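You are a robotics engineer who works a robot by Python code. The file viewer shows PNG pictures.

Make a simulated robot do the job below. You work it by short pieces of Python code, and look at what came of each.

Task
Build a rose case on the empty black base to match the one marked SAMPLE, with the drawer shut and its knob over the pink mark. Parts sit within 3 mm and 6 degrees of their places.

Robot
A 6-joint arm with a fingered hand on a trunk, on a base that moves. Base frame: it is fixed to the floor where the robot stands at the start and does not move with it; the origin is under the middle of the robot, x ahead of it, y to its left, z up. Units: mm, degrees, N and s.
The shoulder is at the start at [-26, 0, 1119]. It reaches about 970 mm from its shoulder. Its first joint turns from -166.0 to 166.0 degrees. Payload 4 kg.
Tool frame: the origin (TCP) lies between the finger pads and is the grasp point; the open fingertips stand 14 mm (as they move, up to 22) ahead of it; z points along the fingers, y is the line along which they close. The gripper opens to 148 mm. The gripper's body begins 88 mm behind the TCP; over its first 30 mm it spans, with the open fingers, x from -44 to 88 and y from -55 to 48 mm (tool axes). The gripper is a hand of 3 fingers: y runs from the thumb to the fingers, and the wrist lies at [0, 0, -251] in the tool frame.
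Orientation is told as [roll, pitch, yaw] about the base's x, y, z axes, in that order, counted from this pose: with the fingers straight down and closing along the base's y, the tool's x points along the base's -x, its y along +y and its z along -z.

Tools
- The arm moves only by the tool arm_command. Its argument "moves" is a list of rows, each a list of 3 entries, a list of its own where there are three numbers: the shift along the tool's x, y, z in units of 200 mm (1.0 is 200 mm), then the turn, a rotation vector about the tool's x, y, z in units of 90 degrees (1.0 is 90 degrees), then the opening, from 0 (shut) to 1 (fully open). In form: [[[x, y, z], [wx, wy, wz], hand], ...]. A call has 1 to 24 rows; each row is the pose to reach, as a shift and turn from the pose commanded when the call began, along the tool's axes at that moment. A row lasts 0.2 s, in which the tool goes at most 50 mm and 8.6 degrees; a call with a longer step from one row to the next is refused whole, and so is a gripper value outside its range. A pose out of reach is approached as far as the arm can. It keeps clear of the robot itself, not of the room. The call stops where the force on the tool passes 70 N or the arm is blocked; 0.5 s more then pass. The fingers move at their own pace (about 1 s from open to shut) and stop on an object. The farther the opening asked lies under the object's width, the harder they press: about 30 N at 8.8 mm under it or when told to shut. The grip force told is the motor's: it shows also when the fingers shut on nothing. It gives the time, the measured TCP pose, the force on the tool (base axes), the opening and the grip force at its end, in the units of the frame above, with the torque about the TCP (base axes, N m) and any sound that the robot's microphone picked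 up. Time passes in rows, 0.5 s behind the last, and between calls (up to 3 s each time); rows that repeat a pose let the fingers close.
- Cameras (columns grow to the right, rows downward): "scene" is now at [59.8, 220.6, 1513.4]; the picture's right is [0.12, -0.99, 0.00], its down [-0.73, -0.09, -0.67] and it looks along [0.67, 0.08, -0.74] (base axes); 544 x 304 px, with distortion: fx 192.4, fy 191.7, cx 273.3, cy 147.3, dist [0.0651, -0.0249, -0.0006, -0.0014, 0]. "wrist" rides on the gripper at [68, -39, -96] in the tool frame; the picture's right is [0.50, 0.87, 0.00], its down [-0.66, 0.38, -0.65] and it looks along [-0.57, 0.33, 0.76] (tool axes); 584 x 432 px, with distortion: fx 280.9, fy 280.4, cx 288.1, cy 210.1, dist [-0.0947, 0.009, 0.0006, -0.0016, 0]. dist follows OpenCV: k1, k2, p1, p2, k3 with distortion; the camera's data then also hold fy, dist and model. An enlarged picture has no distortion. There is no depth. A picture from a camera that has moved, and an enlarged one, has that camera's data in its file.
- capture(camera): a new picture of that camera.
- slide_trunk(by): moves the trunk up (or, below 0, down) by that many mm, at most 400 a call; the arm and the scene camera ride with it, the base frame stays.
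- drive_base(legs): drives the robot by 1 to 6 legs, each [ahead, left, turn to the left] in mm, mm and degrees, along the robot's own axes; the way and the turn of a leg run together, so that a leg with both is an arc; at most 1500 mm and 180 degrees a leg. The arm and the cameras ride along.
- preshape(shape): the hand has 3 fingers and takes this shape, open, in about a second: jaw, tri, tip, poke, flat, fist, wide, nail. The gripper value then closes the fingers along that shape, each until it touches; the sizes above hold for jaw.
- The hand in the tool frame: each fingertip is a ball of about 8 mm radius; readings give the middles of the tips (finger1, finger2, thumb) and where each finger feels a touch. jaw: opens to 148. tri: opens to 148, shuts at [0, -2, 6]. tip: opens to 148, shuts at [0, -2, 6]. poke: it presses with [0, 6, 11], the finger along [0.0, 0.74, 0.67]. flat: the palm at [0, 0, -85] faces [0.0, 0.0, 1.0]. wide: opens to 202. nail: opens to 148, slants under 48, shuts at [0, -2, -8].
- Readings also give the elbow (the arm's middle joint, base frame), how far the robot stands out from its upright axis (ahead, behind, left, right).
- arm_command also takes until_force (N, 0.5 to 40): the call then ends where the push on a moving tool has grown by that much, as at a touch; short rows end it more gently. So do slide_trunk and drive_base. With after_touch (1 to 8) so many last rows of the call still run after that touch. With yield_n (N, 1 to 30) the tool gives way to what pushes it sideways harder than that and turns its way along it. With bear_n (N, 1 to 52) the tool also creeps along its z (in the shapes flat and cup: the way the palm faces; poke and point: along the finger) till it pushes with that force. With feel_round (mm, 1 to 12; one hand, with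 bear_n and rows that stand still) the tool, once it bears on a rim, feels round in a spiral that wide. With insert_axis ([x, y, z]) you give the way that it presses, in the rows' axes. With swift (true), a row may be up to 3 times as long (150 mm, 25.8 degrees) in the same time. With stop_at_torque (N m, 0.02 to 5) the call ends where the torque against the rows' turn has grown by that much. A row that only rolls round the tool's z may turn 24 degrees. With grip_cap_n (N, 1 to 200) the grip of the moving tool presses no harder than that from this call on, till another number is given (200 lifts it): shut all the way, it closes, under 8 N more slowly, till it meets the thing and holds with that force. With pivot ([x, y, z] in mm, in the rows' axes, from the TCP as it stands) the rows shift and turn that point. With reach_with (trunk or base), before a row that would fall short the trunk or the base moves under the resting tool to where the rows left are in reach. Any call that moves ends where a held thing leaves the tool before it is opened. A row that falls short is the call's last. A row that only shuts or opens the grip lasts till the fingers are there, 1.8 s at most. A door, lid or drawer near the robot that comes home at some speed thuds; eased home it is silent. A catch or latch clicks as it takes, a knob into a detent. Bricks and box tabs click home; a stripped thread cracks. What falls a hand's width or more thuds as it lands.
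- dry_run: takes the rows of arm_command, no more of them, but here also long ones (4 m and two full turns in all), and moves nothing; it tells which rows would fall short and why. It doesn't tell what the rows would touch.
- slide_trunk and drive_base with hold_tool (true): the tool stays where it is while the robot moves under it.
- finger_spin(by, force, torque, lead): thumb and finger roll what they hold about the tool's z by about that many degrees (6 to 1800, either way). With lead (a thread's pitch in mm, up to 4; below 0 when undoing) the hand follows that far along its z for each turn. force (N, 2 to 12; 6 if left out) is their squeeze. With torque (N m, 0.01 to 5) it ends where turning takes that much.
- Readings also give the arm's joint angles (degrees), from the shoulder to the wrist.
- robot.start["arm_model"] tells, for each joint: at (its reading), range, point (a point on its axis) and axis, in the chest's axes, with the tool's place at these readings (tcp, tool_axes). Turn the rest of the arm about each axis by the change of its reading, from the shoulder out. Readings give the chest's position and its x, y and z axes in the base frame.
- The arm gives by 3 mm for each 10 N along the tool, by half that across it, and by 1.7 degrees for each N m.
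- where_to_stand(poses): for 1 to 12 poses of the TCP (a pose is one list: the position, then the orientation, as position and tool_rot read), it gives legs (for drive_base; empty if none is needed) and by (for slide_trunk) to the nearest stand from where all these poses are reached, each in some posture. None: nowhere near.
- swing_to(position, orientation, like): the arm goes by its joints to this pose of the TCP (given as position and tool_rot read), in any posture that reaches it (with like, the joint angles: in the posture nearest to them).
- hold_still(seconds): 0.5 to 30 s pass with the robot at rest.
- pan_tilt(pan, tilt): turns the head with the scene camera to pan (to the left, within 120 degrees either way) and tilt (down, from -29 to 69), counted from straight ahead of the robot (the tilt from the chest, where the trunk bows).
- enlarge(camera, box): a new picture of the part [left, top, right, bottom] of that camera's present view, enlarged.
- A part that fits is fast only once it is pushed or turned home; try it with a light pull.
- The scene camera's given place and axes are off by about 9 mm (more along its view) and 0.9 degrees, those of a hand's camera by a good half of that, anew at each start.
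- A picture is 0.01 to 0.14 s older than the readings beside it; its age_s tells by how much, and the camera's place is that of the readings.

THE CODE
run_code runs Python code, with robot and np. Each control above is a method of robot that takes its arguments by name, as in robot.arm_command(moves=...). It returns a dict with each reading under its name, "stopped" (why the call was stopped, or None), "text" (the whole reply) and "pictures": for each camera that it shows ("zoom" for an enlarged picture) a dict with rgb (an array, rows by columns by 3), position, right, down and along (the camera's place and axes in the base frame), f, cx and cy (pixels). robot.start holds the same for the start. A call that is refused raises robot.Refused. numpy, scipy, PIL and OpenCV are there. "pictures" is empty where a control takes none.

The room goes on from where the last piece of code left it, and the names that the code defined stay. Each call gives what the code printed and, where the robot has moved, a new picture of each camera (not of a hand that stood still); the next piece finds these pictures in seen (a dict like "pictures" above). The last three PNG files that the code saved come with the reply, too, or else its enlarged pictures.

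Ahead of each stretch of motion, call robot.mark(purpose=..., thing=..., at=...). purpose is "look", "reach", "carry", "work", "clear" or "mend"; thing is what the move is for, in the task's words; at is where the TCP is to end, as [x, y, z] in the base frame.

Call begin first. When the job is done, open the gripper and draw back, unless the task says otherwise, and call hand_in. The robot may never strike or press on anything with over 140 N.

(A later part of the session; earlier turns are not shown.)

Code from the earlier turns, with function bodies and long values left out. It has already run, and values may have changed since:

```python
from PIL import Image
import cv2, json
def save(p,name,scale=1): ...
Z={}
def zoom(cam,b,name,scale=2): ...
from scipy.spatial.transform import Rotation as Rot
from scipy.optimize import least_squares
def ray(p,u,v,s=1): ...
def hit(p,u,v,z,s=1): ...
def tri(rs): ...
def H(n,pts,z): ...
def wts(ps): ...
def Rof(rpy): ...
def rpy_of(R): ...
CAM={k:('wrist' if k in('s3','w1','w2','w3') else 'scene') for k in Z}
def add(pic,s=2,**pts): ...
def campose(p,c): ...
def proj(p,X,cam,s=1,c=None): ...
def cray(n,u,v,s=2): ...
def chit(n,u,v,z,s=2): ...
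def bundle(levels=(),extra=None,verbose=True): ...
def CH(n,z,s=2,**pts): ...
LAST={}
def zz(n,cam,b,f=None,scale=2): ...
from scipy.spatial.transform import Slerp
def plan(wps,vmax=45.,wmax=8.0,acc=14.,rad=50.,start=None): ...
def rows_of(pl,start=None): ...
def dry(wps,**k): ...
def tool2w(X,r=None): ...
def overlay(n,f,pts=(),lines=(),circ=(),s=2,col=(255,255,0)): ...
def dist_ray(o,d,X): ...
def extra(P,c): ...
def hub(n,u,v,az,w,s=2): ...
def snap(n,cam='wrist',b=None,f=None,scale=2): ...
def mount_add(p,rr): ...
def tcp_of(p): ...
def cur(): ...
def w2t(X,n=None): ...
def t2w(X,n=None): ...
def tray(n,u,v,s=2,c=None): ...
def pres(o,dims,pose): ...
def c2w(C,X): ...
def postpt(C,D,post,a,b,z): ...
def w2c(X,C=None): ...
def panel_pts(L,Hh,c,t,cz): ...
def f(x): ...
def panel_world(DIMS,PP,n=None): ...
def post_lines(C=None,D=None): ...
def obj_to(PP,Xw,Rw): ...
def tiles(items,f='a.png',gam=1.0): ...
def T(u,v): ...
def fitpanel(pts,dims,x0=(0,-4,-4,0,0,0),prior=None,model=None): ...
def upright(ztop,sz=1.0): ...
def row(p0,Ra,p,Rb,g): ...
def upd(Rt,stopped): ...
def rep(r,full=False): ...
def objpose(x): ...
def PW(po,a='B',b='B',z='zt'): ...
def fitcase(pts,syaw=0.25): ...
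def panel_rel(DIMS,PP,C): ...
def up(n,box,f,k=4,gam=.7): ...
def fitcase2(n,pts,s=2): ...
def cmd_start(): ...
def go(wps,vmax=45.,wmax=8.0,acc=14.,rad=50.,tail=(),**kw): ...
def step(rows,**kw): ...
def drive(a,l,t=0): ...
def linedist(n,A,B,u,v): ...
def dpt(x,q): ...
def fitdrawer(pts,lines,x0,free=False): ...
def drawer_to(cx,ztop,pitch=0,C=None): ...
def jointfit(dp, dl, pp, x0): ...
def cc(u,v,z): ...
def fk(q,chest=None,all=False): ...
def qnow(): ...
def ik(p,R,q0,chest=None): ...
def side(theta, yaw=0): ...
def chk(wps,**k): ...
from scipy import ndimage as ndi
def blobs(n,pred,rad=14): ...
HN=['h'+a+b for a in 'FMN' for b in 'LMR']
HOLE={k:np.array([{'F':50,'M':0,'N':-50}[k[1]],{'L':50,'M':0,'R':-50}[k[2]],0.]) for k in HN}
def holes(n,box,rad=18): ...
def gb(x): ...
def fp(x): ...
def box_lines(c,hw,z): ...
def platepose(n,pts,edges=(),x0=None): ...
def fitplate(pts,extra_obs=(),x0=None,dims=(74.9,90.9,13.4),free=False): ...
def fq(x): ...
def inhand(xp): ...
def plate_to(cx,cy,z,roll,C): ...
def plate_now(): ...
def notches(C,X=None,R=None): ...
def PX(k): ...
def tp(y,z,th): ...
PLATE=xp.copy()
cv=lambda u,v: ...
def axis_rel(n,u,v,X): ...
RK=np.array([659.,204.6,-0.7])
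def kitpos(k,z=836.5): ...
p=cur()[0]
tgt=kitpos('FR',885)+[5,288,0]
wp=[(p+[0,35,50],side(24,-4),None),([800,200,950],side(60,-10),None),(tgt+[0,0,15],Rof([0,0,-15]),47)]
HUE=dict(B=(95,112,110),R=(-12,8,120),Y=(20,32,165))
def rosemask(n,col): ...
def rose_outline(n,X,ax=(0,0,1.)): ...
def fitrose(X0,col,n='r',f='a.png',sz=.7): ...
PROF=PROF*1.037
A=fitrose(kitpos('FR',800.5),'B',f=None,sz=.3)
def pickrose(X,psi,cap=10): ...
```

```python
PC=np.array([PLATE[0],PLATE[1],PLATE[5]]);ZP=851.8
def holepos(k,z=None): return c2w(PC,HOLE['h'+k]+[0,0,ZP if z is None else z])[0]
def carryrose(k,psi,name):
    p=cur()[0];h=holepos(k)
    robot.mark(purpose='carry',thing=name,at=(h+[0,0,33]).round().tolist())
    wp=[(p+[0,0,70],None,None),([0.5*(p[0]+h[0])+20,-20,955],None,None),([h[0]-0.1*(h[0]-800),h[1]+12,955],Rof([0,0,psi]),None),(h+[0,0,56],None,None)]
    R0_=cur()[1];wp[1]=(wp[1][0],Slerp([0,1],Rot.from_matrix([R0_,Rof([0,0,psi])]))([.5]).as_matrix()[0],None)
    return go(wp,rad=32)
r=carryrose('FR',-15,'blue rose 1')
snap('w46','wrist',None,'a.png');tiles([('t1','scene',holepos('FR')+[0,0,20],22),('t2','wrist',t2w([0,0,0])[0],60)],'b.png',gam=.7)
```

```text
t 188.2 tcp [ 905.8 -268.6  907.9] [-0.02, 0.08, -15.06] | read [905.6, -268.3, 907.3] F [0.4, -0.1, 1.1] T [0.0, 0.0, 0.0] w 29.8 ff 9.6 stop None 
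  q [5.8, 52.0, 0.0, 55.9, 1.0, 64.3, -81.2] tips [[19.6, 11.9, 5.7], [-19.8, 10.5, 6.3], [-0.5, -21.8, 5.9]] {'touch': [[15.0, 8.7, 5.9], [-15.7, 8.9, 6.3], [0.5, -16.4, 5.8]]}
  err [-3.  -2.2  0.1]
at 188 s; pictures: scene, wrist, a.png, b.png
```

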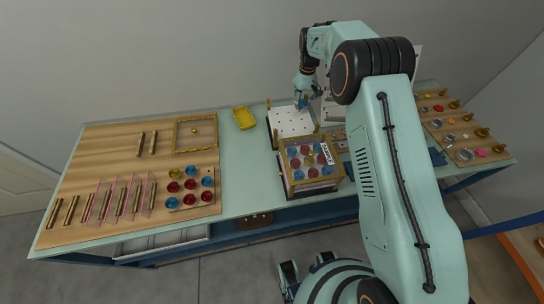

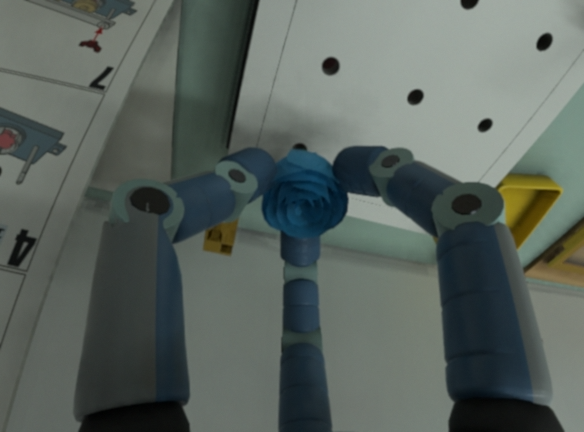

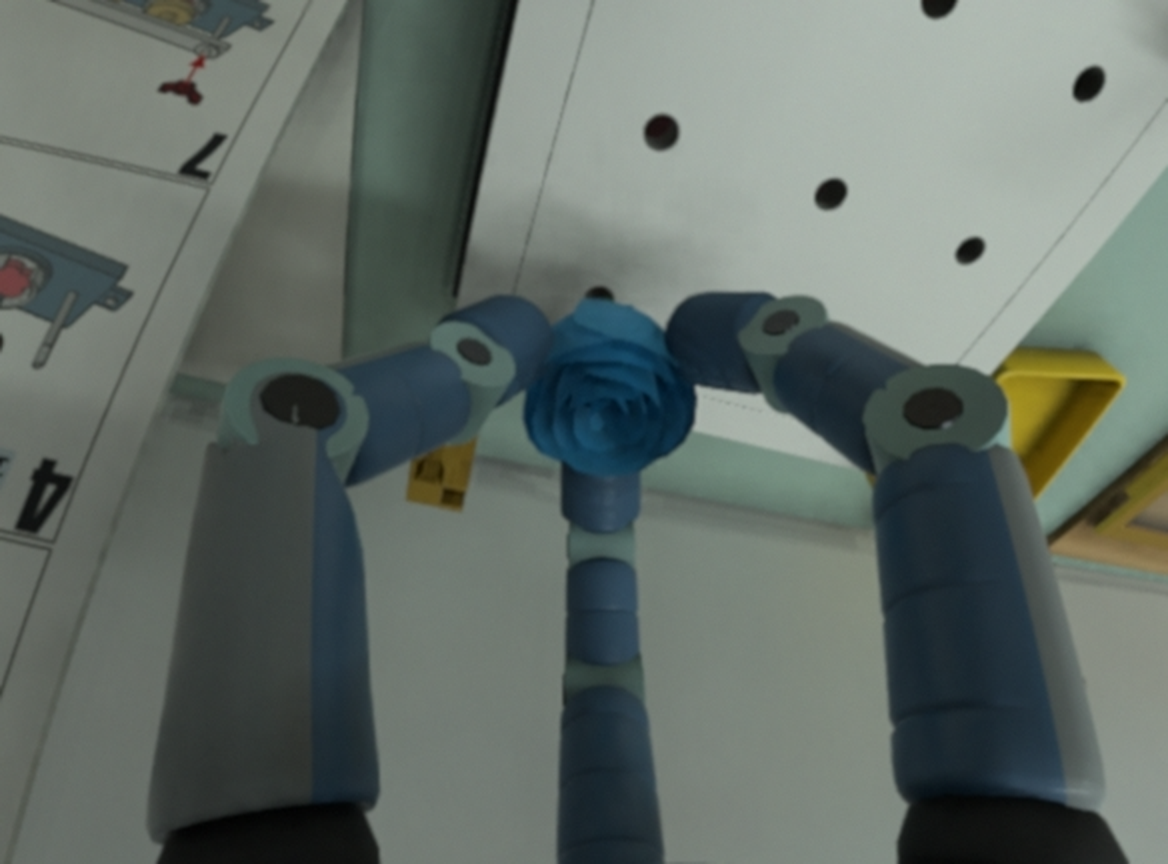

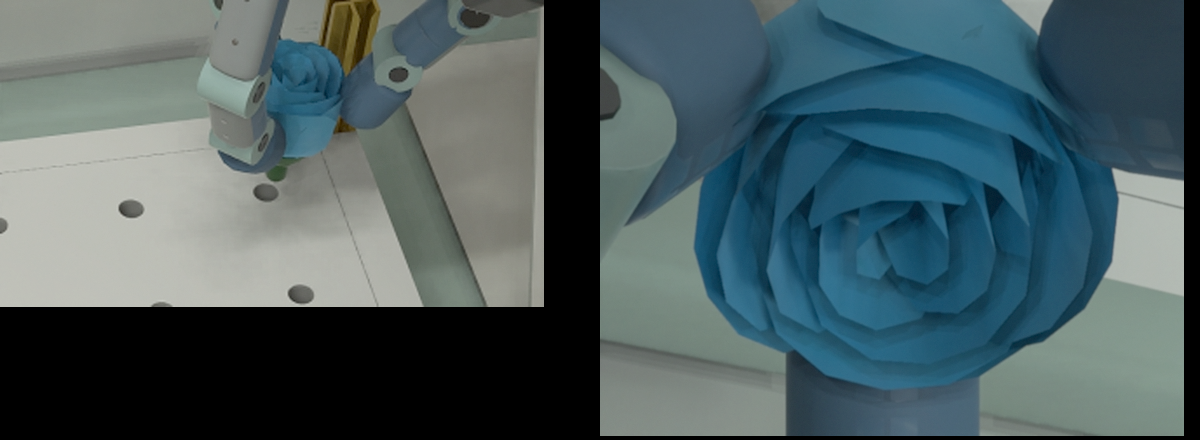

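```python
import inspect
print(HOLE,HN)
print(cur())
```

```text
{'hFL': array([50., 50.,  0.]), 'hFM': array([50.,  0.,  0.]), 'hFR': array([ 50., -50.,   0.]), 'hML': array([ 0., 50.,  0.]), 'hMM': array([0., 0., 0.]), 'hMR': array([  0., -50.,   0.]), 'hNL': array([-50.,  50.,   0.]), 'hNM': array([-50.,   0.,   0.]), 'hNR': array([-50., -50.,   0.])} ['hFL', 'hFM', 'hFR', 'hML', 'hMM', 'hMR', 'hNL', 'hNM', 'hNR']
(array([ 905.8, -268.6,  907.9]), array([[-1. ,  0.3, -0. ],
       [ 0.3,  1. ,  0. ],
       [ 0. , -0. , -1. ]]))
at 188 s; pictures: none, as the robot has not moved
```

```python
snap('w47','wrist',None,'a.png',2)
pred=[proj(Z['w47'],holepos(k),'wrist')[0] for k in ('MR','MM','ML','NL','NM','NR','FR','FM','FL')]
print(np.round(np.array(pred)*2))
b=blobs('w47',pred);print(b)
for k,q in zip(('MR','MM','ML','NL','NM','NR','FR','FM','FL'),b):
    if q is not None: print(k,chit('w47',q[0],q[1],ZP)-holepos(k))
tiles([('t1','scene',holepos('FR')+[0,0,15],22),('t2','wrist',holepos('FR')+[0,0,5],70)],'b.png',0.8)
```

```text
[[ 664.  129.]
 [ 833.  192.]
 [ 972.  249.]
 [1091.   83.]
 [ 943.   -5.]
 [ 752. -100.]
 [ 601.  296.]
 [ 748.  339.]
 [ 874.  377.]]
[(np.float64(661.149446494465), np.float64(132.02029520295204)), (np.float64(830.5560747663551), np.float64(193.75233644859813)), (np.float64(969.8037974683544), np.float64(250.00632911392404)), (np.float64(1088.45670995671), np.float64(83.63419913419914)), None, None, None, None, None]
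MR [ 0.8 -0.7  0. ]
MM [ 0.6 -0.7  0. ]
ML [ 0.4 -0.7  0. ]
NL [ 0.4 -0.7  0. ]
at 188 s; pictures: a.png, b.png
```

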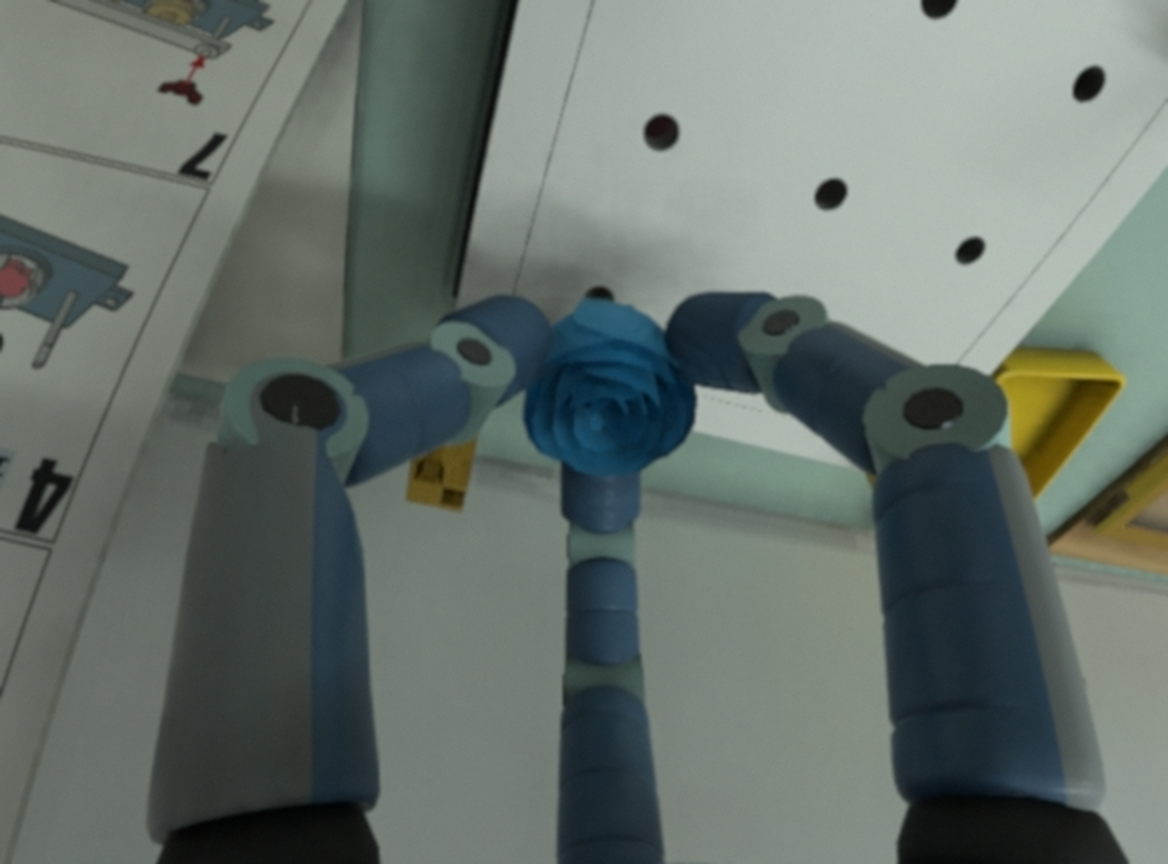

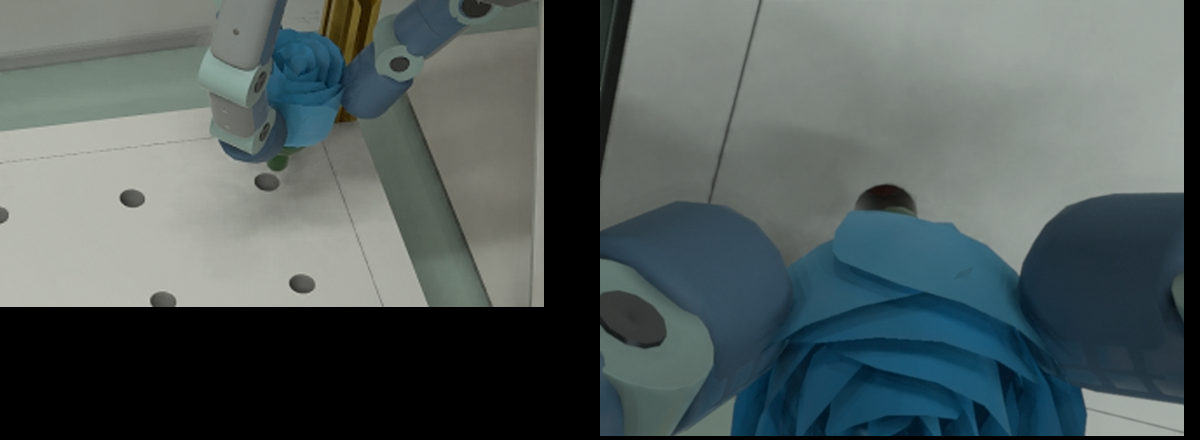

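```python
p,R=cur()
hs={'FR':(266.5,182),'FM':(132,198.5),'MR':(302,283.5),'MM':(163,301)}
offs=[]
for k,q in hs.items():
    n,u,v=T(*q);X=chit(n,u,v,ZP);offs.append(X-holepos(k)-[.7,-.7,0]);print(k,offs[-1])
off=np.mean(offs,0)
n,u,v=T(277.5,162)
for z in (861,863,865,867):
    X=chit(n,u,v,z)-off;print(z,X,'rel TCP',X-p, 'tool',R.T@(X-p))
print(R.round(4))
im=Image.open('b.png').crop((200,20,360,220)).resize((800,1000),Image.LANCZOS);im.save('c.png')
```

```text
FR [-0.3  0.8  0. ]
FM [-0.4  0.8  0. ]
MR [-0.3  0.7  0. ]
MM [-0.3  0.7  0. ]
861 [ 909.8 -270.   861. ] rel TCP [  4.   -1.4 -46.9] tool [-4.3 -0.3 46.9]
863 [ 907.9 -269.2  863. ] rel TCP [  2.1  -0.6 -44.9] tool [-2.3 -0.  44.9]
865 [ 906.  -268.4  865. ] rel TCP [  0.2   0.2 -42.9] tool [-0.2  0.3 42.9]
867 [ 904.1 -267.5  867. ] rel TCP [ -1.7   1.  -40.9] tool [ 1.8  0.6 40.9]
[[-1.   0.3 -0. ]
 [ 0.3  1.   0. ]
 [ 0.  -0.  -1. ]]
at 188 s; pictures: c.png
```

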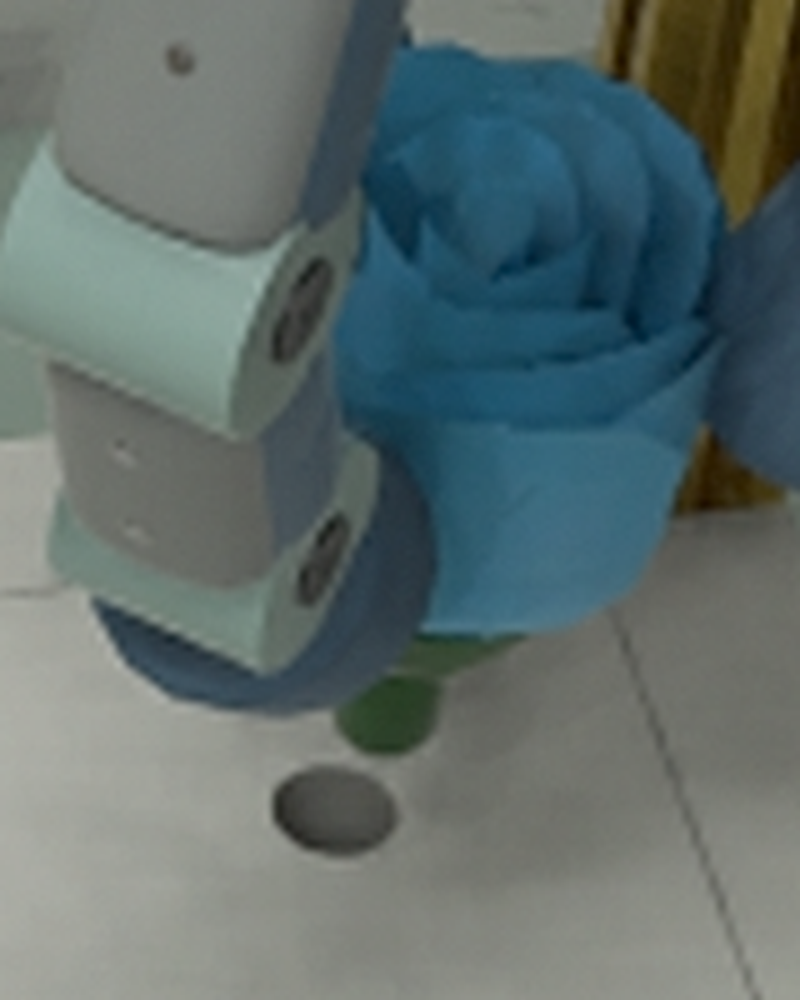

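```python
np.set_printoptions(precision=2,suppress=True)
PC=np.array(PC,float);PC[0]+=.7;PC[1]-=.7
p=cur()[0];h=holepos('FR');d=np.array([h[0]-p[0],h[1]-p[1],-8.5]);print(d)
step([(d*[.6,.6,.4],None),(d,None)])
print(cur()[0]-h)
tiles([('t1','scene',holepos('FR')+[0,0,8],22)],'b.png',0.8)
im=Image.open('b.png').crop((192,70,352,230)).resize((800,800),Image.LANCZOS);im.save('b.png')
```

```text
[ 3.72  1.52 -8.5 ]
t 188.9 tcp [ 910.29 -265.98  900.36] [0.06, 0.07, -15.23] | read [909.3, -266.3, 899.0] F [0.7, 0.6, 0.0] T [0.01, 0.04, 0.0] w 29.8 ff 9.9 stop None 
  q [5.5, 53.4, 0.0, 54.4, 0.9, 64.4, -80.8] tips [[19.6, 11.9, 5.7], [-19.8, 10.5, 6.3], [-0.5, -21.8, 5.9]] {'touch': [[15.2, 9.3, 6.1], [-15.9, 9.1, 6.3], [0.7, -16.6, 5.9]]}
[ 0.79  1.07 48.56]
at 189 s; pictures: scene, wrist, b.png
```

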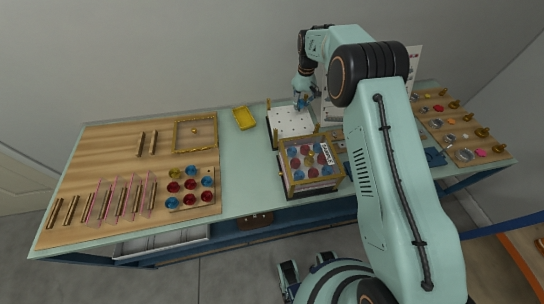

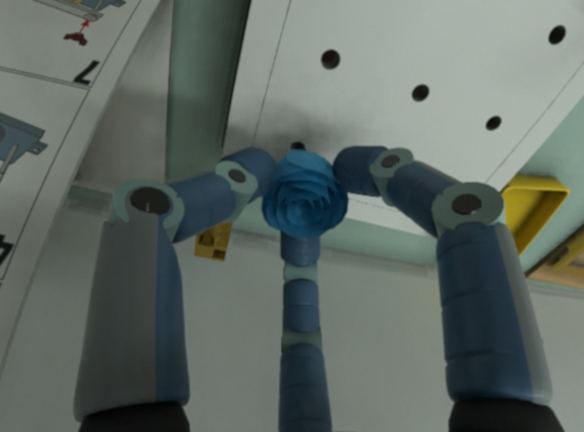

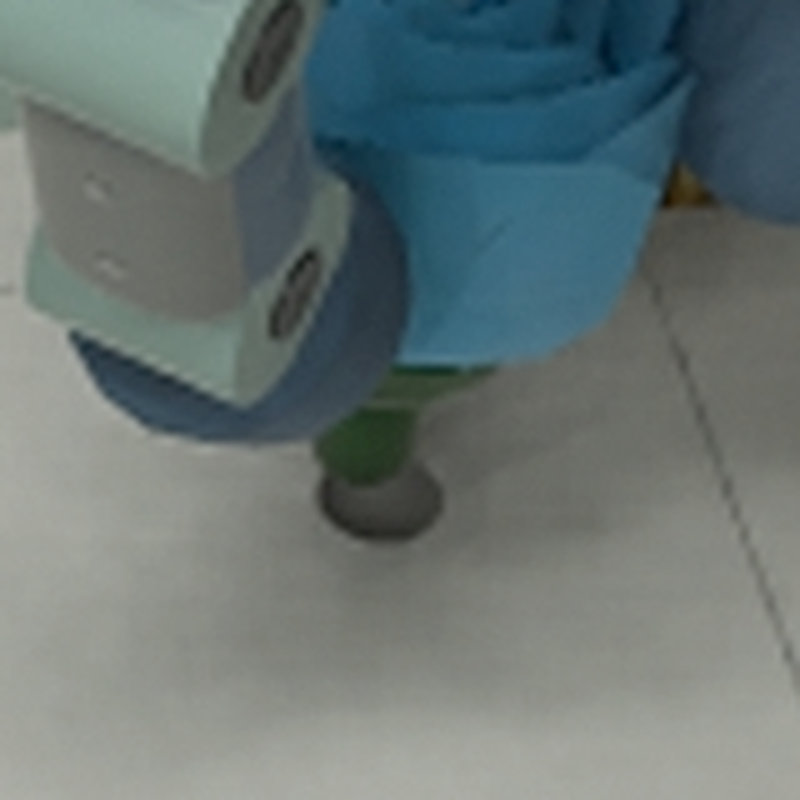

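```python
n,u,v=T(192+381/5,70+497/5);Hh=chit(n,u,v,ZP)
n,u,v=T(192+365/5,70+447/5)
for z in (855,856,857,858):print(z,chit(n,u,v,z)-Hh)
d=np.array([-0.9,-1.2,0])
r=step([(d+[0,0,-2],None),(d+[0,0,-6],None),(d+[0,0,-10],None),(d+[0,0,-14],None),(d+[0,0,-18],None)],until_force=3.5)
print(cur()[0]-holepos('FR'))
tiles([('t1','scene',holepos('FR')+[0,0,8],22)],'b.png',0.8)
im=Image.open('b.png').crop((192,70,352,230)).resize((800,800),Image.LANCZOS);im.save('b.png')
```

```text
855 [2.08 1.   3.2 ]
856 [1.14 1.4  4.2 ]
857 [0.21 1.8  5.2 ]
858 [-0.73  2.21  6.2 ]
t 190.3 tcp [ 909.24 -266.55  894.28] [-0.03, 0.08, -15.26] | read [909.7, -265.7, 894.4] F [0.1, -0.6, 0.6] T [-0.01, 0.0, 0.0] w 30.0 ff 9.7 stop stopped in row 4: the force on the tool changed by as much as was asked; the commanded pose now lies on the row's line, as far along as the tool got 
  q [5.6, 53.7, 0.0, 54.6, 0.9, 63.9, -80.8] tips [[20.1, 10.7, 5.9], [-19.8, 10.5, 6.3], [-0.5, -21.8, 5.9]] {'touch': [[14.6, 8.8, 6.8], [-15.3, 9.0, 6.2], [0.2, -17.7, 6.5]]}
[-0.26  0.5  42.48]
at 190 s; pictures: scene, wrist, b.png
```

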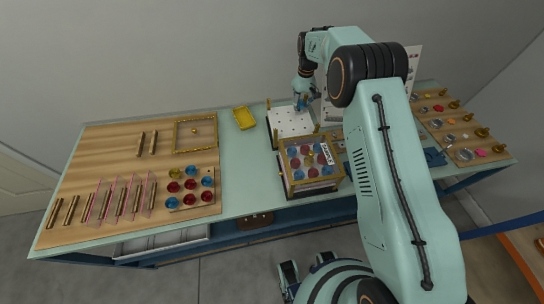

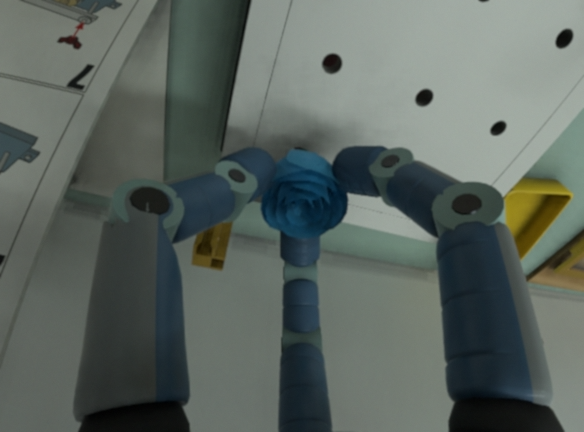

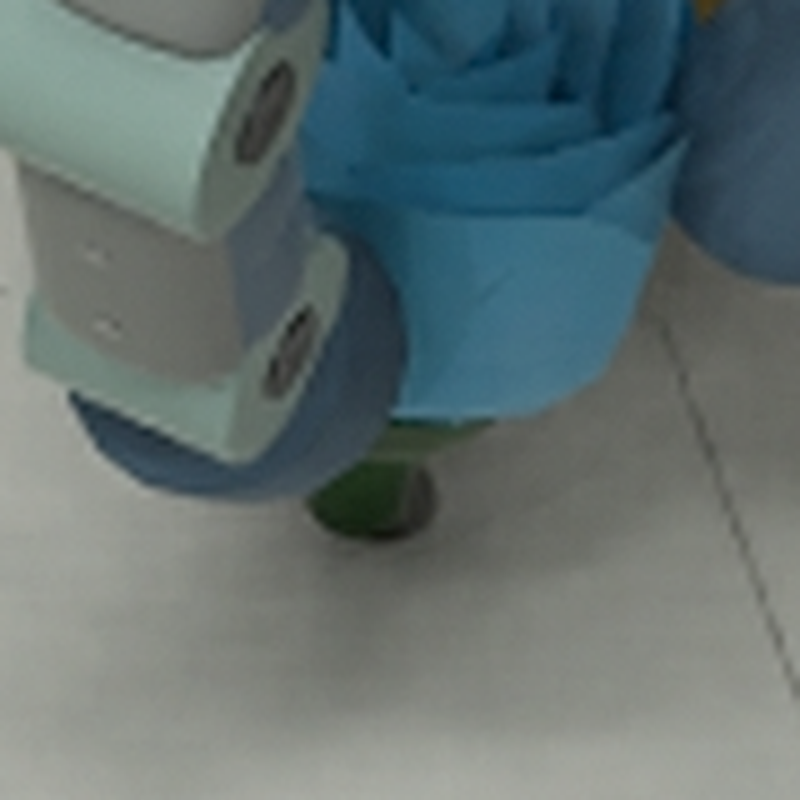

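```python
d=np.array([-0.4,-1.3,0])
r=step([(d+[0,0,.7],None),(d+[0,0,0],None),(d+[0,0,-3],None),(d+[0,0,-7],None),(d+[0,0,-11],None),(d+[0,0,-13],None)],until_force=3.5)
print(cur()[0]-holepos('FR'))
tiles([('t1','scene',holepos('FR')+[0,0,8],22)],'b.png',0.8)
im=Image.open('b.png').crop((192,70,352,230)).resize((800,800),Image.LANCZOS);im.save('b.png')
```

```text
t 191.6 tcp [ 911.51 -265.38  895.24] [0.02, -0.02, -15.23] | read [909.3, -266.5, 894.5] F [-0.1, -0.9, 1.3] T [0.02, 0.03, 0.01] w 29.8 ff 10.3 stop stopped in row 4: the force on the tool changed by as much as was asked; the commanded pose now lies on the row's line, as far along as the tool got 
  q [5.6, 53.9, 0.0, 54.2, 0.9, 64.1, -80.9] tips [[19.2, 12.2, 5.8], [-19.8, 10.5, 6.3], [-0.5, -21.8, 5.9]] {'touch': [[14.6, 8.9, 6.0], [-15.5, 8.6, 5.9], [0.4, -16.4, 6.3]]}
[ 2.02  1.67 43.44]
at 192 s; pictures: scene, wrist, b.png
```

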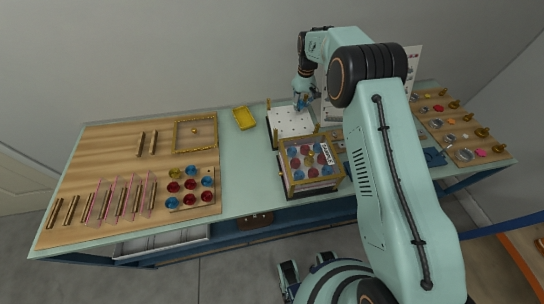

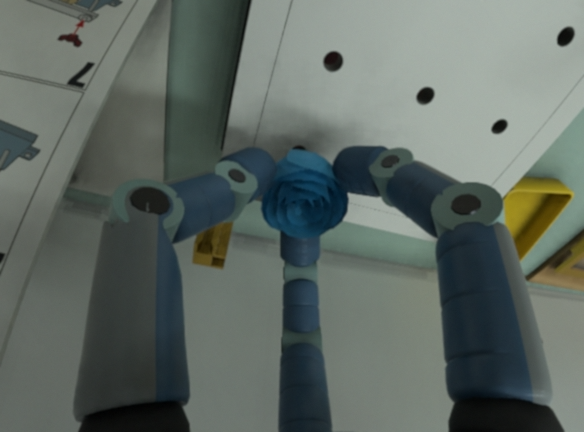

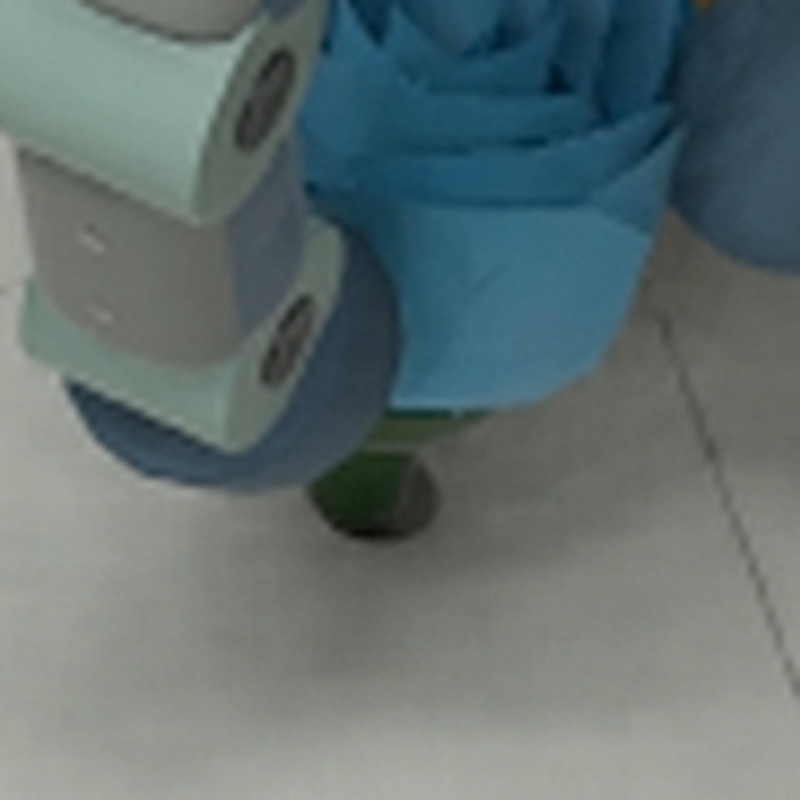

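```python
print(LAST['text'])
snap('w48','wrist')
KS=('MR','MM','ML','NL','NM','NR','FR','FM','FL')
def holeoff(n):
    pred=[proj(Z[n],holepos(k),'wrist')[0] for k in KS];b=blobs(n,pred);o=[]
    for k,q in zip(KS,b):
        if q is not None: o.append(chit(n,q[0],q[1],ZP)-holepos(k));print(k,o[-1])
    return b
holeoff('w48');print(cur()[0])
```

```text
t: 191.6
position: [909.3, -266.5, 894.5]
tool_rot: [-0.1, 0.1, -15.2]
wrist_force: [-0.1, -0.9, 1.3]
torque: [0.02, 0.03, 0.01]
grip_width: 29.8
finger_force: 10.3
shape: jaw
fingertips: [[19.2, 12.2, 5.8], [-19.8, 10.5, 6.3], [-0.5, -21.8, 5.9]]
touch: [[14.6, 8.9, 6.0], [-15.5, 8.6, 5.9], [0.4, -16.4, 6.3]]
joint angles: [5.6, 53.9, 0.0, 54.2, 0.9, 64.1, -80.9]
elbow: [586.3, -231.6, 1261.3]
joints allow a turn about the tool's z of: [250.0, -90.0]
trunk travel left (down, up): [-269.0, 48.0]
robot x, y, heading: [265.1, -200.2, -0.2]
stands out: [710.0, 282.0, 347.0, 260.0]
chest position: [209.2, -200.3, 1122.4]
chest axes: [[0.9904, -0.0023, -0.1381], [0.0024, 1.0, 0.0], [0.1381, -0.0003, 0.9904]]
head pan, tilt: [-12.0, 55.9]
stops so far: 2
stopped in row 4: the force on the tool changed by as much as was asked; the commanded pose now lies on the row's line, as far along as the tool got
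MR [1.19 1.14 0.  ]
MM [1.19 1.22 0.  ]
ML [1.11 1.37 0.  ]
NL [1.08 1.41 0.  ]
FR [-1.68  0.68  0.  ]
[ 911.51 -265.38  895.24]
at 192 s; pictures: none, as the robot has not moved
```

```python
n,u,v=T(192+378/5,70+497/5);Hh=chit(n,u,v,ZP)
n,u,v=T(192+353/5,70+492/5);d=Hh-chit(n,u,v,ZP);print(d)
r=step([(d*.4,None),(d*.8,None)]+[(d,None)]*8,bear_n=2.5)
print(r['text'][-300:])
print(cur()[0]-holepos('FR'))
tiles([('t1','scene',holepos('FR')+[0,0,8],22)],'b.png',0.8)
im=Image.open('b.png').crop((192,70,352,230)).resize((800,800),Image.LANCZOS);im.save('b.png')
```

```text
[-0.85 -1.64  0.  ]
t 193.9 tcp [ 909.48 -267.67  887.61] [-0.05, -0.04, -15.14] | read [910.7, -268.0, 886.4] F [0.6, -0.8, -1.2] T [0.01, 0.01, -0.01] w 29.8 ff 9.9 stop None 
  q [5.7, 54.4, 0.0, 54.5, 0.9, 63.3, -81.0] tips [[19.2, 12.2, 5.8], [-19.8, 10.5, 6.3], [-0.5, -21.8, 5.9]] {'mean force': [-0.05, 0.1, 0.0], 'touch': [[15.9, 9.1, 5.6], [-16.4, 9.0, 6.4], [-0.2, -16.7, 5.9]]}
unk travel left (down, up): [-269.0, 48.0]
robot x, y, heading: [265.1, -200.2, -0.2]
stands out: [709.0, 282.0, 347.0, 260.0]
chest position: [209.4, -200.4, 1122.4]
chest axes: [[0.9904, -0.0023, -0.1382], [0.0024, 1.0, 0.0], [0.1382, -0.0003, 0.9904]]
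head pan, tilt: [-12.0, 55.9]
stops so far: 2
[-0.02 -0.62 35.81]
at 194 s; pictures: scene, wrist, b.png
```

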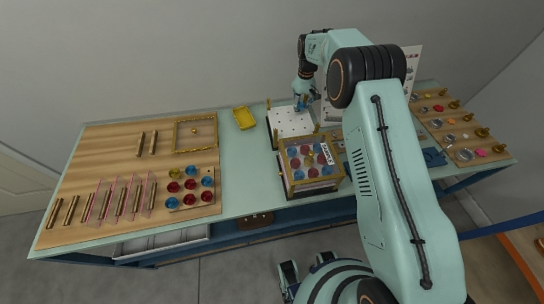

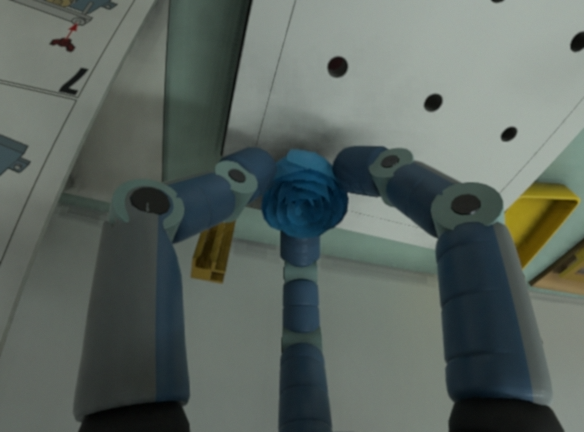

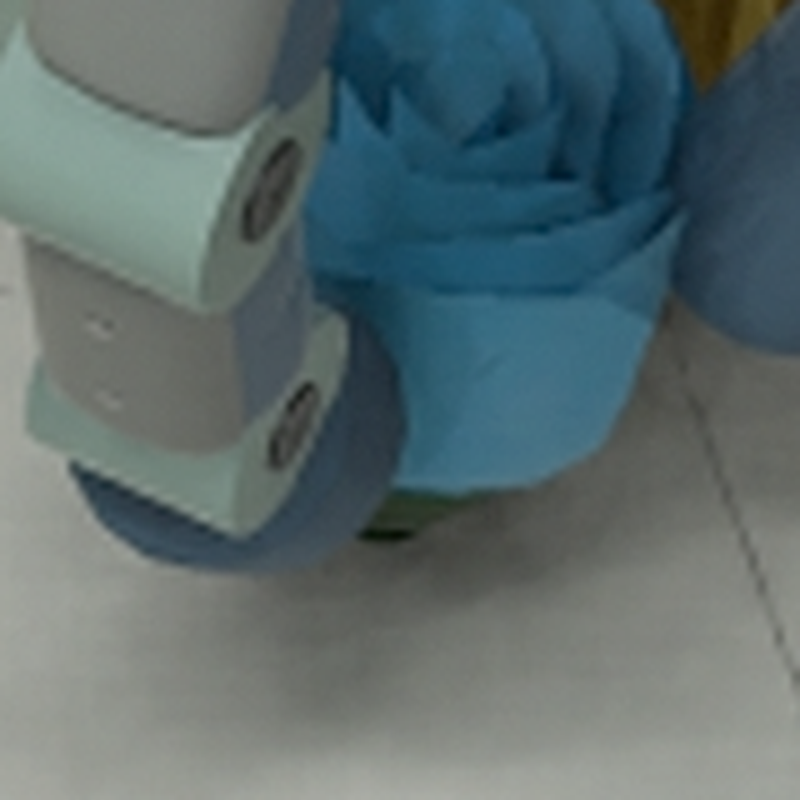

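```python
r=step([([0,0,-3],None),([0,0,-5],None),([0,0,-7],None),([0,0,-9],None)],until_force=3.5)
print(cur()[0]-holepos('FR'))
snap('w49','wrist');holeoff('w49')
tiles([('t1','scene',holepos('FR')+[0,0,8],22)],'b.png',0.8)
im=Image.open('b.png').crop((192,70,352,230)).resize((800,800),Image.LANCZOS);im.save('b.png')
```

```text
t 195.4 tcp [ 910.28 -267.86  881.6 ] [0.15, 0.09, -15.18] | read [909.7, -267.9, 881.8] F [-0.8, -0.1, 1.6] T [0.02, 0.01, 0.0] w 29.8 ff 10.4 stop stopped in row 4: the force on the tool changed by as much as was asked; the commanded pose now lies on the row's line, as far along as the tool got 
  q [5.7, 54.7, 0.0, 54.8, 1.0, 62.6, -81.0] tips [[19.2, 12.2, 5.8], [-19.7, 12.2, 6.2], [-0.5, -22.2, 5.0]] {'touch': [[14.8, 9.7, 6.5], [-15.3, 9.5, 6.0], [-0.8, -15.7, 4.4]]}
[ 0.78 -0.8  29.8 ]
MR [0.53 0.09 0.  ]
MM [0.62 0.25 0.  ]
ML [0.64 0.6  0.  ]
at 195 s; pictures: scene, wrist, b.png
```

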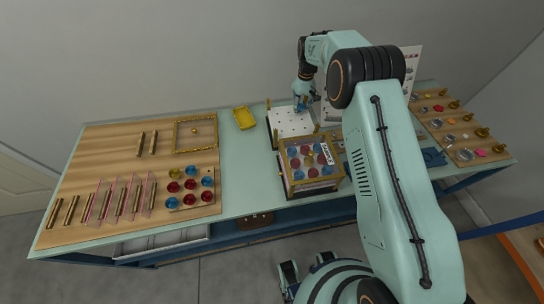

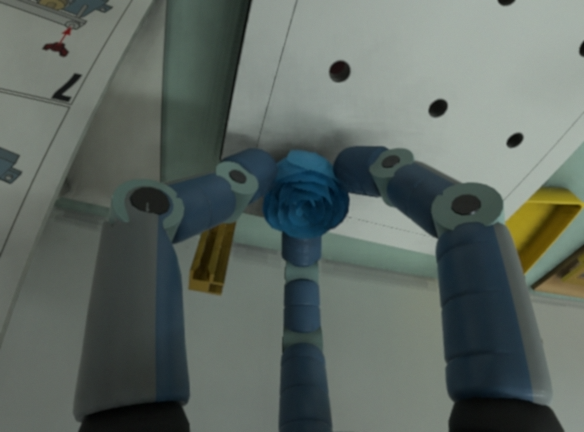

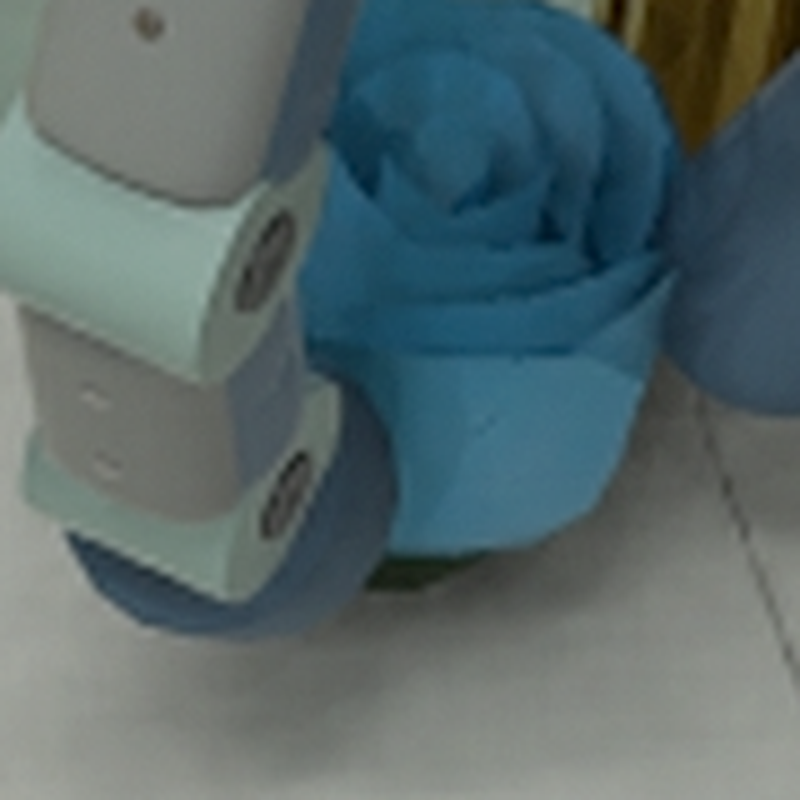

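```python
def gonext(k,psi,name,zh=892):
    p,R0_=cur();X=kitpos(k,zh);R1=Rof([0,0,psi])
    robot.mark(purpose='clear',thing=PREV[0],at=(p+[0,0,60]).round().tolist())
    go([(p+[0,0,.5],None,45)],tail=[])
    robot.mark(purpose='reach',thing=name,at=kitpos(k,832).round().tolist())
    Rm=Slerp([0,1],Rot.from_matrix([R0_,R1]))([.5]).as_matrix()[0]
    wp=[(np.r_[p[:2],958],None,None),([0.5*(p[0]+X[0])+20,-20,958],Rm,47),(np.r_[X[:2]+[6,-14],945],R1,None),(X,None,None)]
    PREV[0]=name
    return go(wp,rad=32)
PREV=['blue rose 1']
```

```text
at 195 s; pictures: none, as the robot has not moved
```

```python
def gonext(k,psi,name,zh=892):
    p,R0_=cur();X=kitpos(k,zh);R1=Rof([0,0,psi])
    robot.mark(purpose='clear',thing=PREV[0],at=(p+[0,0,12]).round().tolist())
    step([([0,0,0],45),([0,0,4],45),([0,0,14],45)])
    robot.mark(purpose='reach',thing=name,at=kitpos(k,832).round().tolist())
    Rm=Slerp([0,1],Rot.from_matrix([R0_,R1]))([.5]).as_matrix()[0]
    wp=[(np.r_[p[:2],958],None,None),([0.5*(p[0]+X[0])+20,-20,958],Rm,47),(np.r_[X[:2]+[6,-14],945],R1,None),(X,None,None)]
    PREV[0]=name
    return go(wp,rad=32)
gonext('NR',15,'red rose 1')
X=fitrose(kitpos('NR',800.5),'R',sz=.3)
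tiles([('t1','scene',holepos('FR')+[0,0,8],30)],'b.png',0.8)
```

```text
t 197.1 tcp [ 909.84 -268.15  895.55] [0.06, 0.07, -15.13] | read [910.2, -266.9, 893.6] F [-0.5, 0.6, 0.0] T [0.01, 0.03, 0.02] w 44.8 ff 0.1 stop None 
  q [5.6, 53.6, 0.0, 54.7, 0.9, 63.8, -80.9] tips [[27.0, 15.9, 6.4], [-26.9, 15.2, 5.7], [0.8, -31.1, 6.2]] {}
t 200.9 tcp [604.39 148.81 889.11] [-0.23, -0.31, 14.91] | read [603.4, 149.0, 888.4] F [-0.3, -0.2, 0.1] T [-0.01, 0.0, -0.02] w 45.5 ff 0.1 stop None 
  q [-44.7, 32.8, 0.0, 103.5, -9.5, 38.4, -53.1] tips [[27.0, 15.9, 6.4], [-26.9, 15.2, 5.7], [0.8, -31.1, 6.2]] {}
  err [ 2.07 -0.48 -2.89]
rose [603.54 147.83 800.42] off [ 1.22 -1.45 -0.08] n 245 rms 3.3
at 201 s; pictures: scene, wrist, a.png, b.png
```

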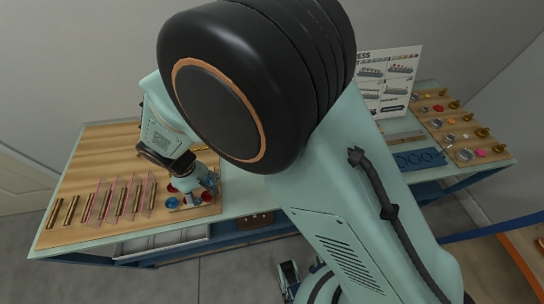

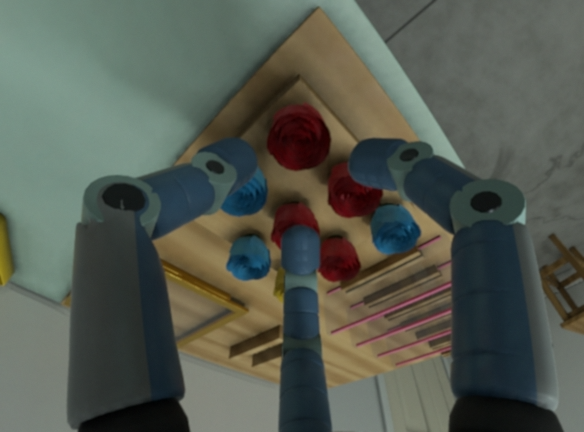

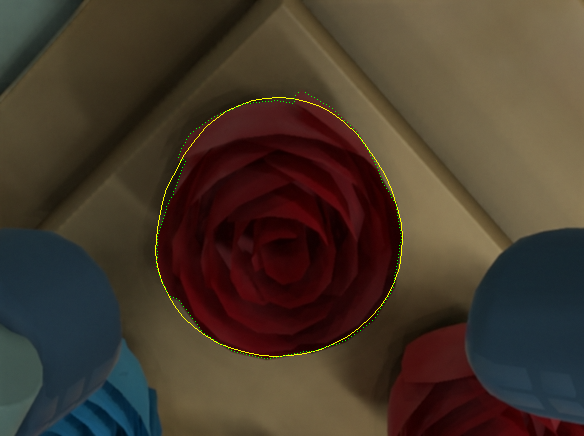

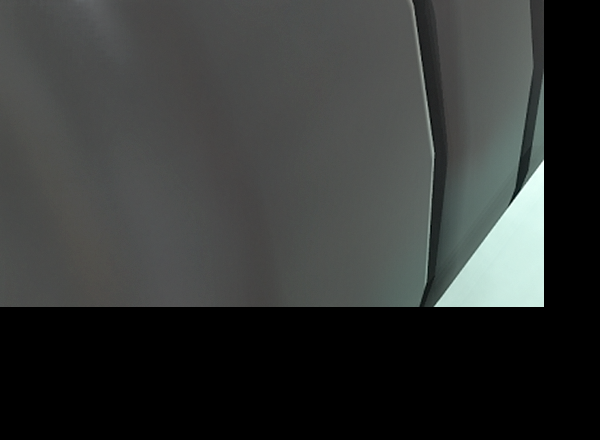

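```python
pickrose(X,15)
print(cur()[0]-X)
```

```text
t 203.5 tcp [603.3  147.61 830.75] [-0.11, -0.19, 14.86] | read [603.6, 148.9, 829.9] F [-0.1, 0.4, 0.3] T [-0.02, -0.01, -0.01] w 32.0 ff 10.1 stop None 
  q [-43.8, 39.4, 0.0, 103.6, -11.0, 31.7, -52.0] tips [[19.7, 11.4, 6.2], [-20.0, 11.3, 4.7], [-0.1, -23.3, 4.6]] {'touch': [[15.7, 7.8, 5.9], [-15.7, 8.8, 5.3], [0.3, -17.5, 5.0]]}
  err [-0.23 -0.23 -1.17]
[-0.23 -0.23 30.33]
at 204 s; pictures: scene, wrist
```

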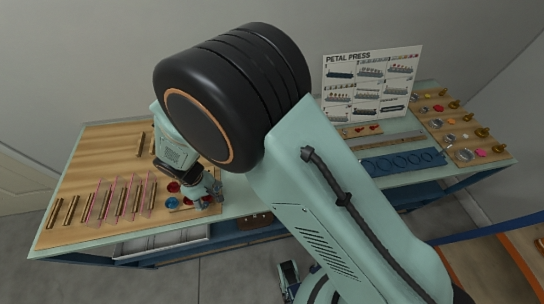

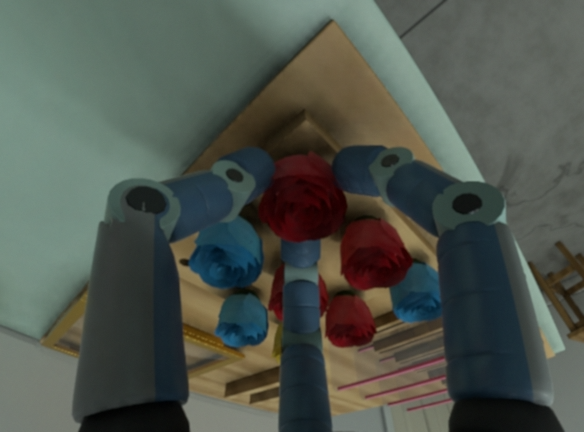

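```python
def carryrose(k,psi,name,comp=(1.8,.6,0),zh=52):
    p=cur()[0];h=holepos(k)
    robot.mark(purpose='carry',thing=name,at=(h+[0,0,30]).round().tolist())
    wp=[(p+[0,0,70],None,None),([0.5*(p[0]+h[0])+20,-20,958],None,None),([h[0]-0.1*(h[0]-800),h[1]+12,958],Rof([0,0,psi]),None),(h+[0,0,zh]+comp,None,None)]
    R0_=cur()[1];wp[1]=(wp[1][0],Slerp([0,1],Rot.from_matrix([R0_,Rof([0,0,psi])]))([.5]).as_matrix()[0],None)
    return go(wp,rad=32)
def lookstem(k):
    snap('ws','wrist');pred=[proj(Z['ws'],holepos(q),'wrist')[0] for q in KS];b=blobs('ws',pred);o=[]
    for q,uv in zip(KS,b):
        if uv is not None and q!=k and q not in FILLED: o.append(chit('ws',uv[0],uv[1],ZP)-holepos(q));print(q,o[-1],end='; ')
    if o: print('\nTCP - hole (by wrist camera)',cur()[0]-holepos(k)-np.median(o,0))
    else: print('TCP - hole (reading)',cur()[0]-holepos(k))
    tiles([('t1','scene',holepos(k)+[0,0,8],22)],'b.png',0.8)
    im=Image.open('b.png').crop((192,70,352,230)).resize((800,800),Image.LANCZOS);im.save('b.png')
def S5(u,v,z=None): 
    n,a,b=T(192+u/5,70+v/5);return chit(n,a,b,ZP if z is None else z)
FILLED=['FR']
carryrose('FM',45,'red rose 1');lookstem('FM')
```

```text
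t 207.2 tcp [ 913.18 -216.    905.14] [0.19, 0.24, 44.9] | read [912.9, -214.1, 905.6] F [0.2, 0.0, -0.1] T [0.03, -0.03, 0.01] w 32.1 ff 9.9 stop None 
  q [1.1, 53.1, 0.0, 54.0, 0.2, 65.2, -136.2] tips [[20.2, 11.6, 5.2], [-20.4, 10.5, 6.1], [-0.1, -23.3, 4.6]] {'touch': [[15.3, 7.5, 6.3], [-15.1, 8.9, 6.8], [0.3, -16.8, 4.9]]}
  err [-0.03  0.5   1.34]
MM [ 0.47 -2.07  0.  ]; NM [ 0.4  -1.89  0.  ]; FL [-5.59  5.07  0.  ]; 
TCP - hole (by wrist camera) [ 1.37  2.99 53.34]
at 207 s; pictures: scene, wrist, b.png
```

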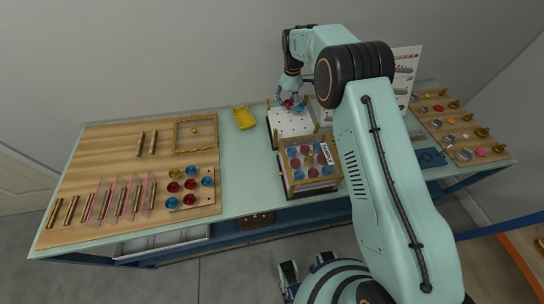

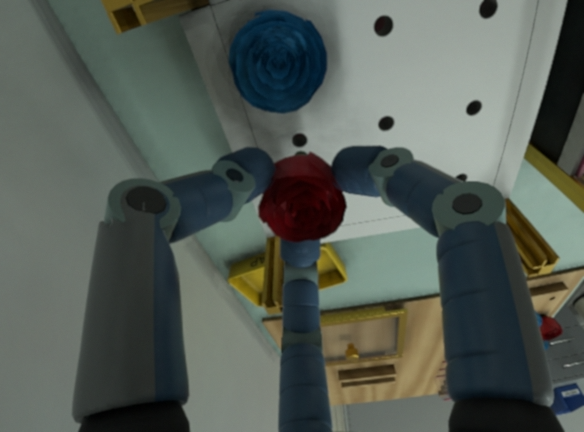

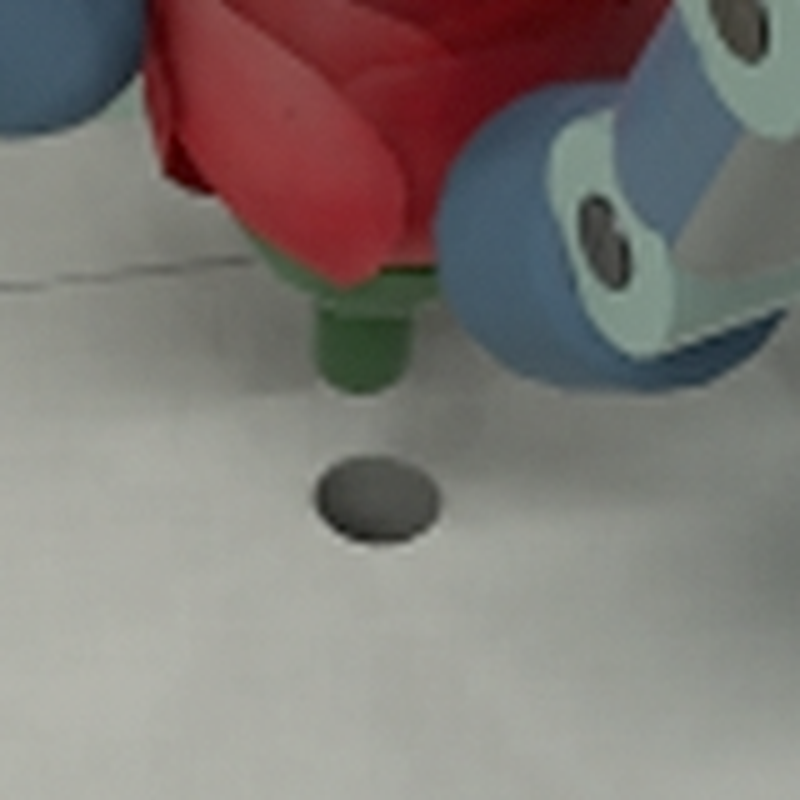

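```python
Hs_=S5(378,499)
for z in (860,861,862,863,864):print(z,S5(362,358,z)-Hs_)
scn=(Hs_,[cray(*T(192+362/5,70+358/5))])
tiles([('t2','wrist',(300,148),30)],'a.png',0.7)
```

```text
860 [6.11 0.24 8.2 ]
861 [5.16 0.56 9.2 ]
862 [ 4.21  0.89 10.2 ]
863 [ 3.25  1.21 11.2 ]
864 [ 2.3   1.54 12.2 ]
at 207 s; pictures: a.png
```

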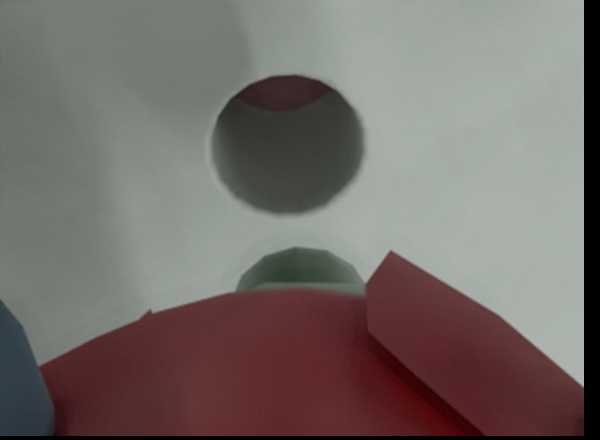

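```python
Hw=chit(*T(288,143),ZP);print(Hw-holepos('FM'))
for z in (860,861,862,863,864):print(z,chit(*T(302,307),z)-Hw)
```

```text
[ 0.06 -1.89  0.  ]
860 [0.97 6.37 8.2 ]
861 [0.87 5.79 9.2 ]
862 [ 0.78  5.21 10.2 ]
863 [ 0.68  4.63 11.2 ]
864 [ 0.58  4.04 12.2 ]
at 207 s; pictures: none, as the robot has not moved
```

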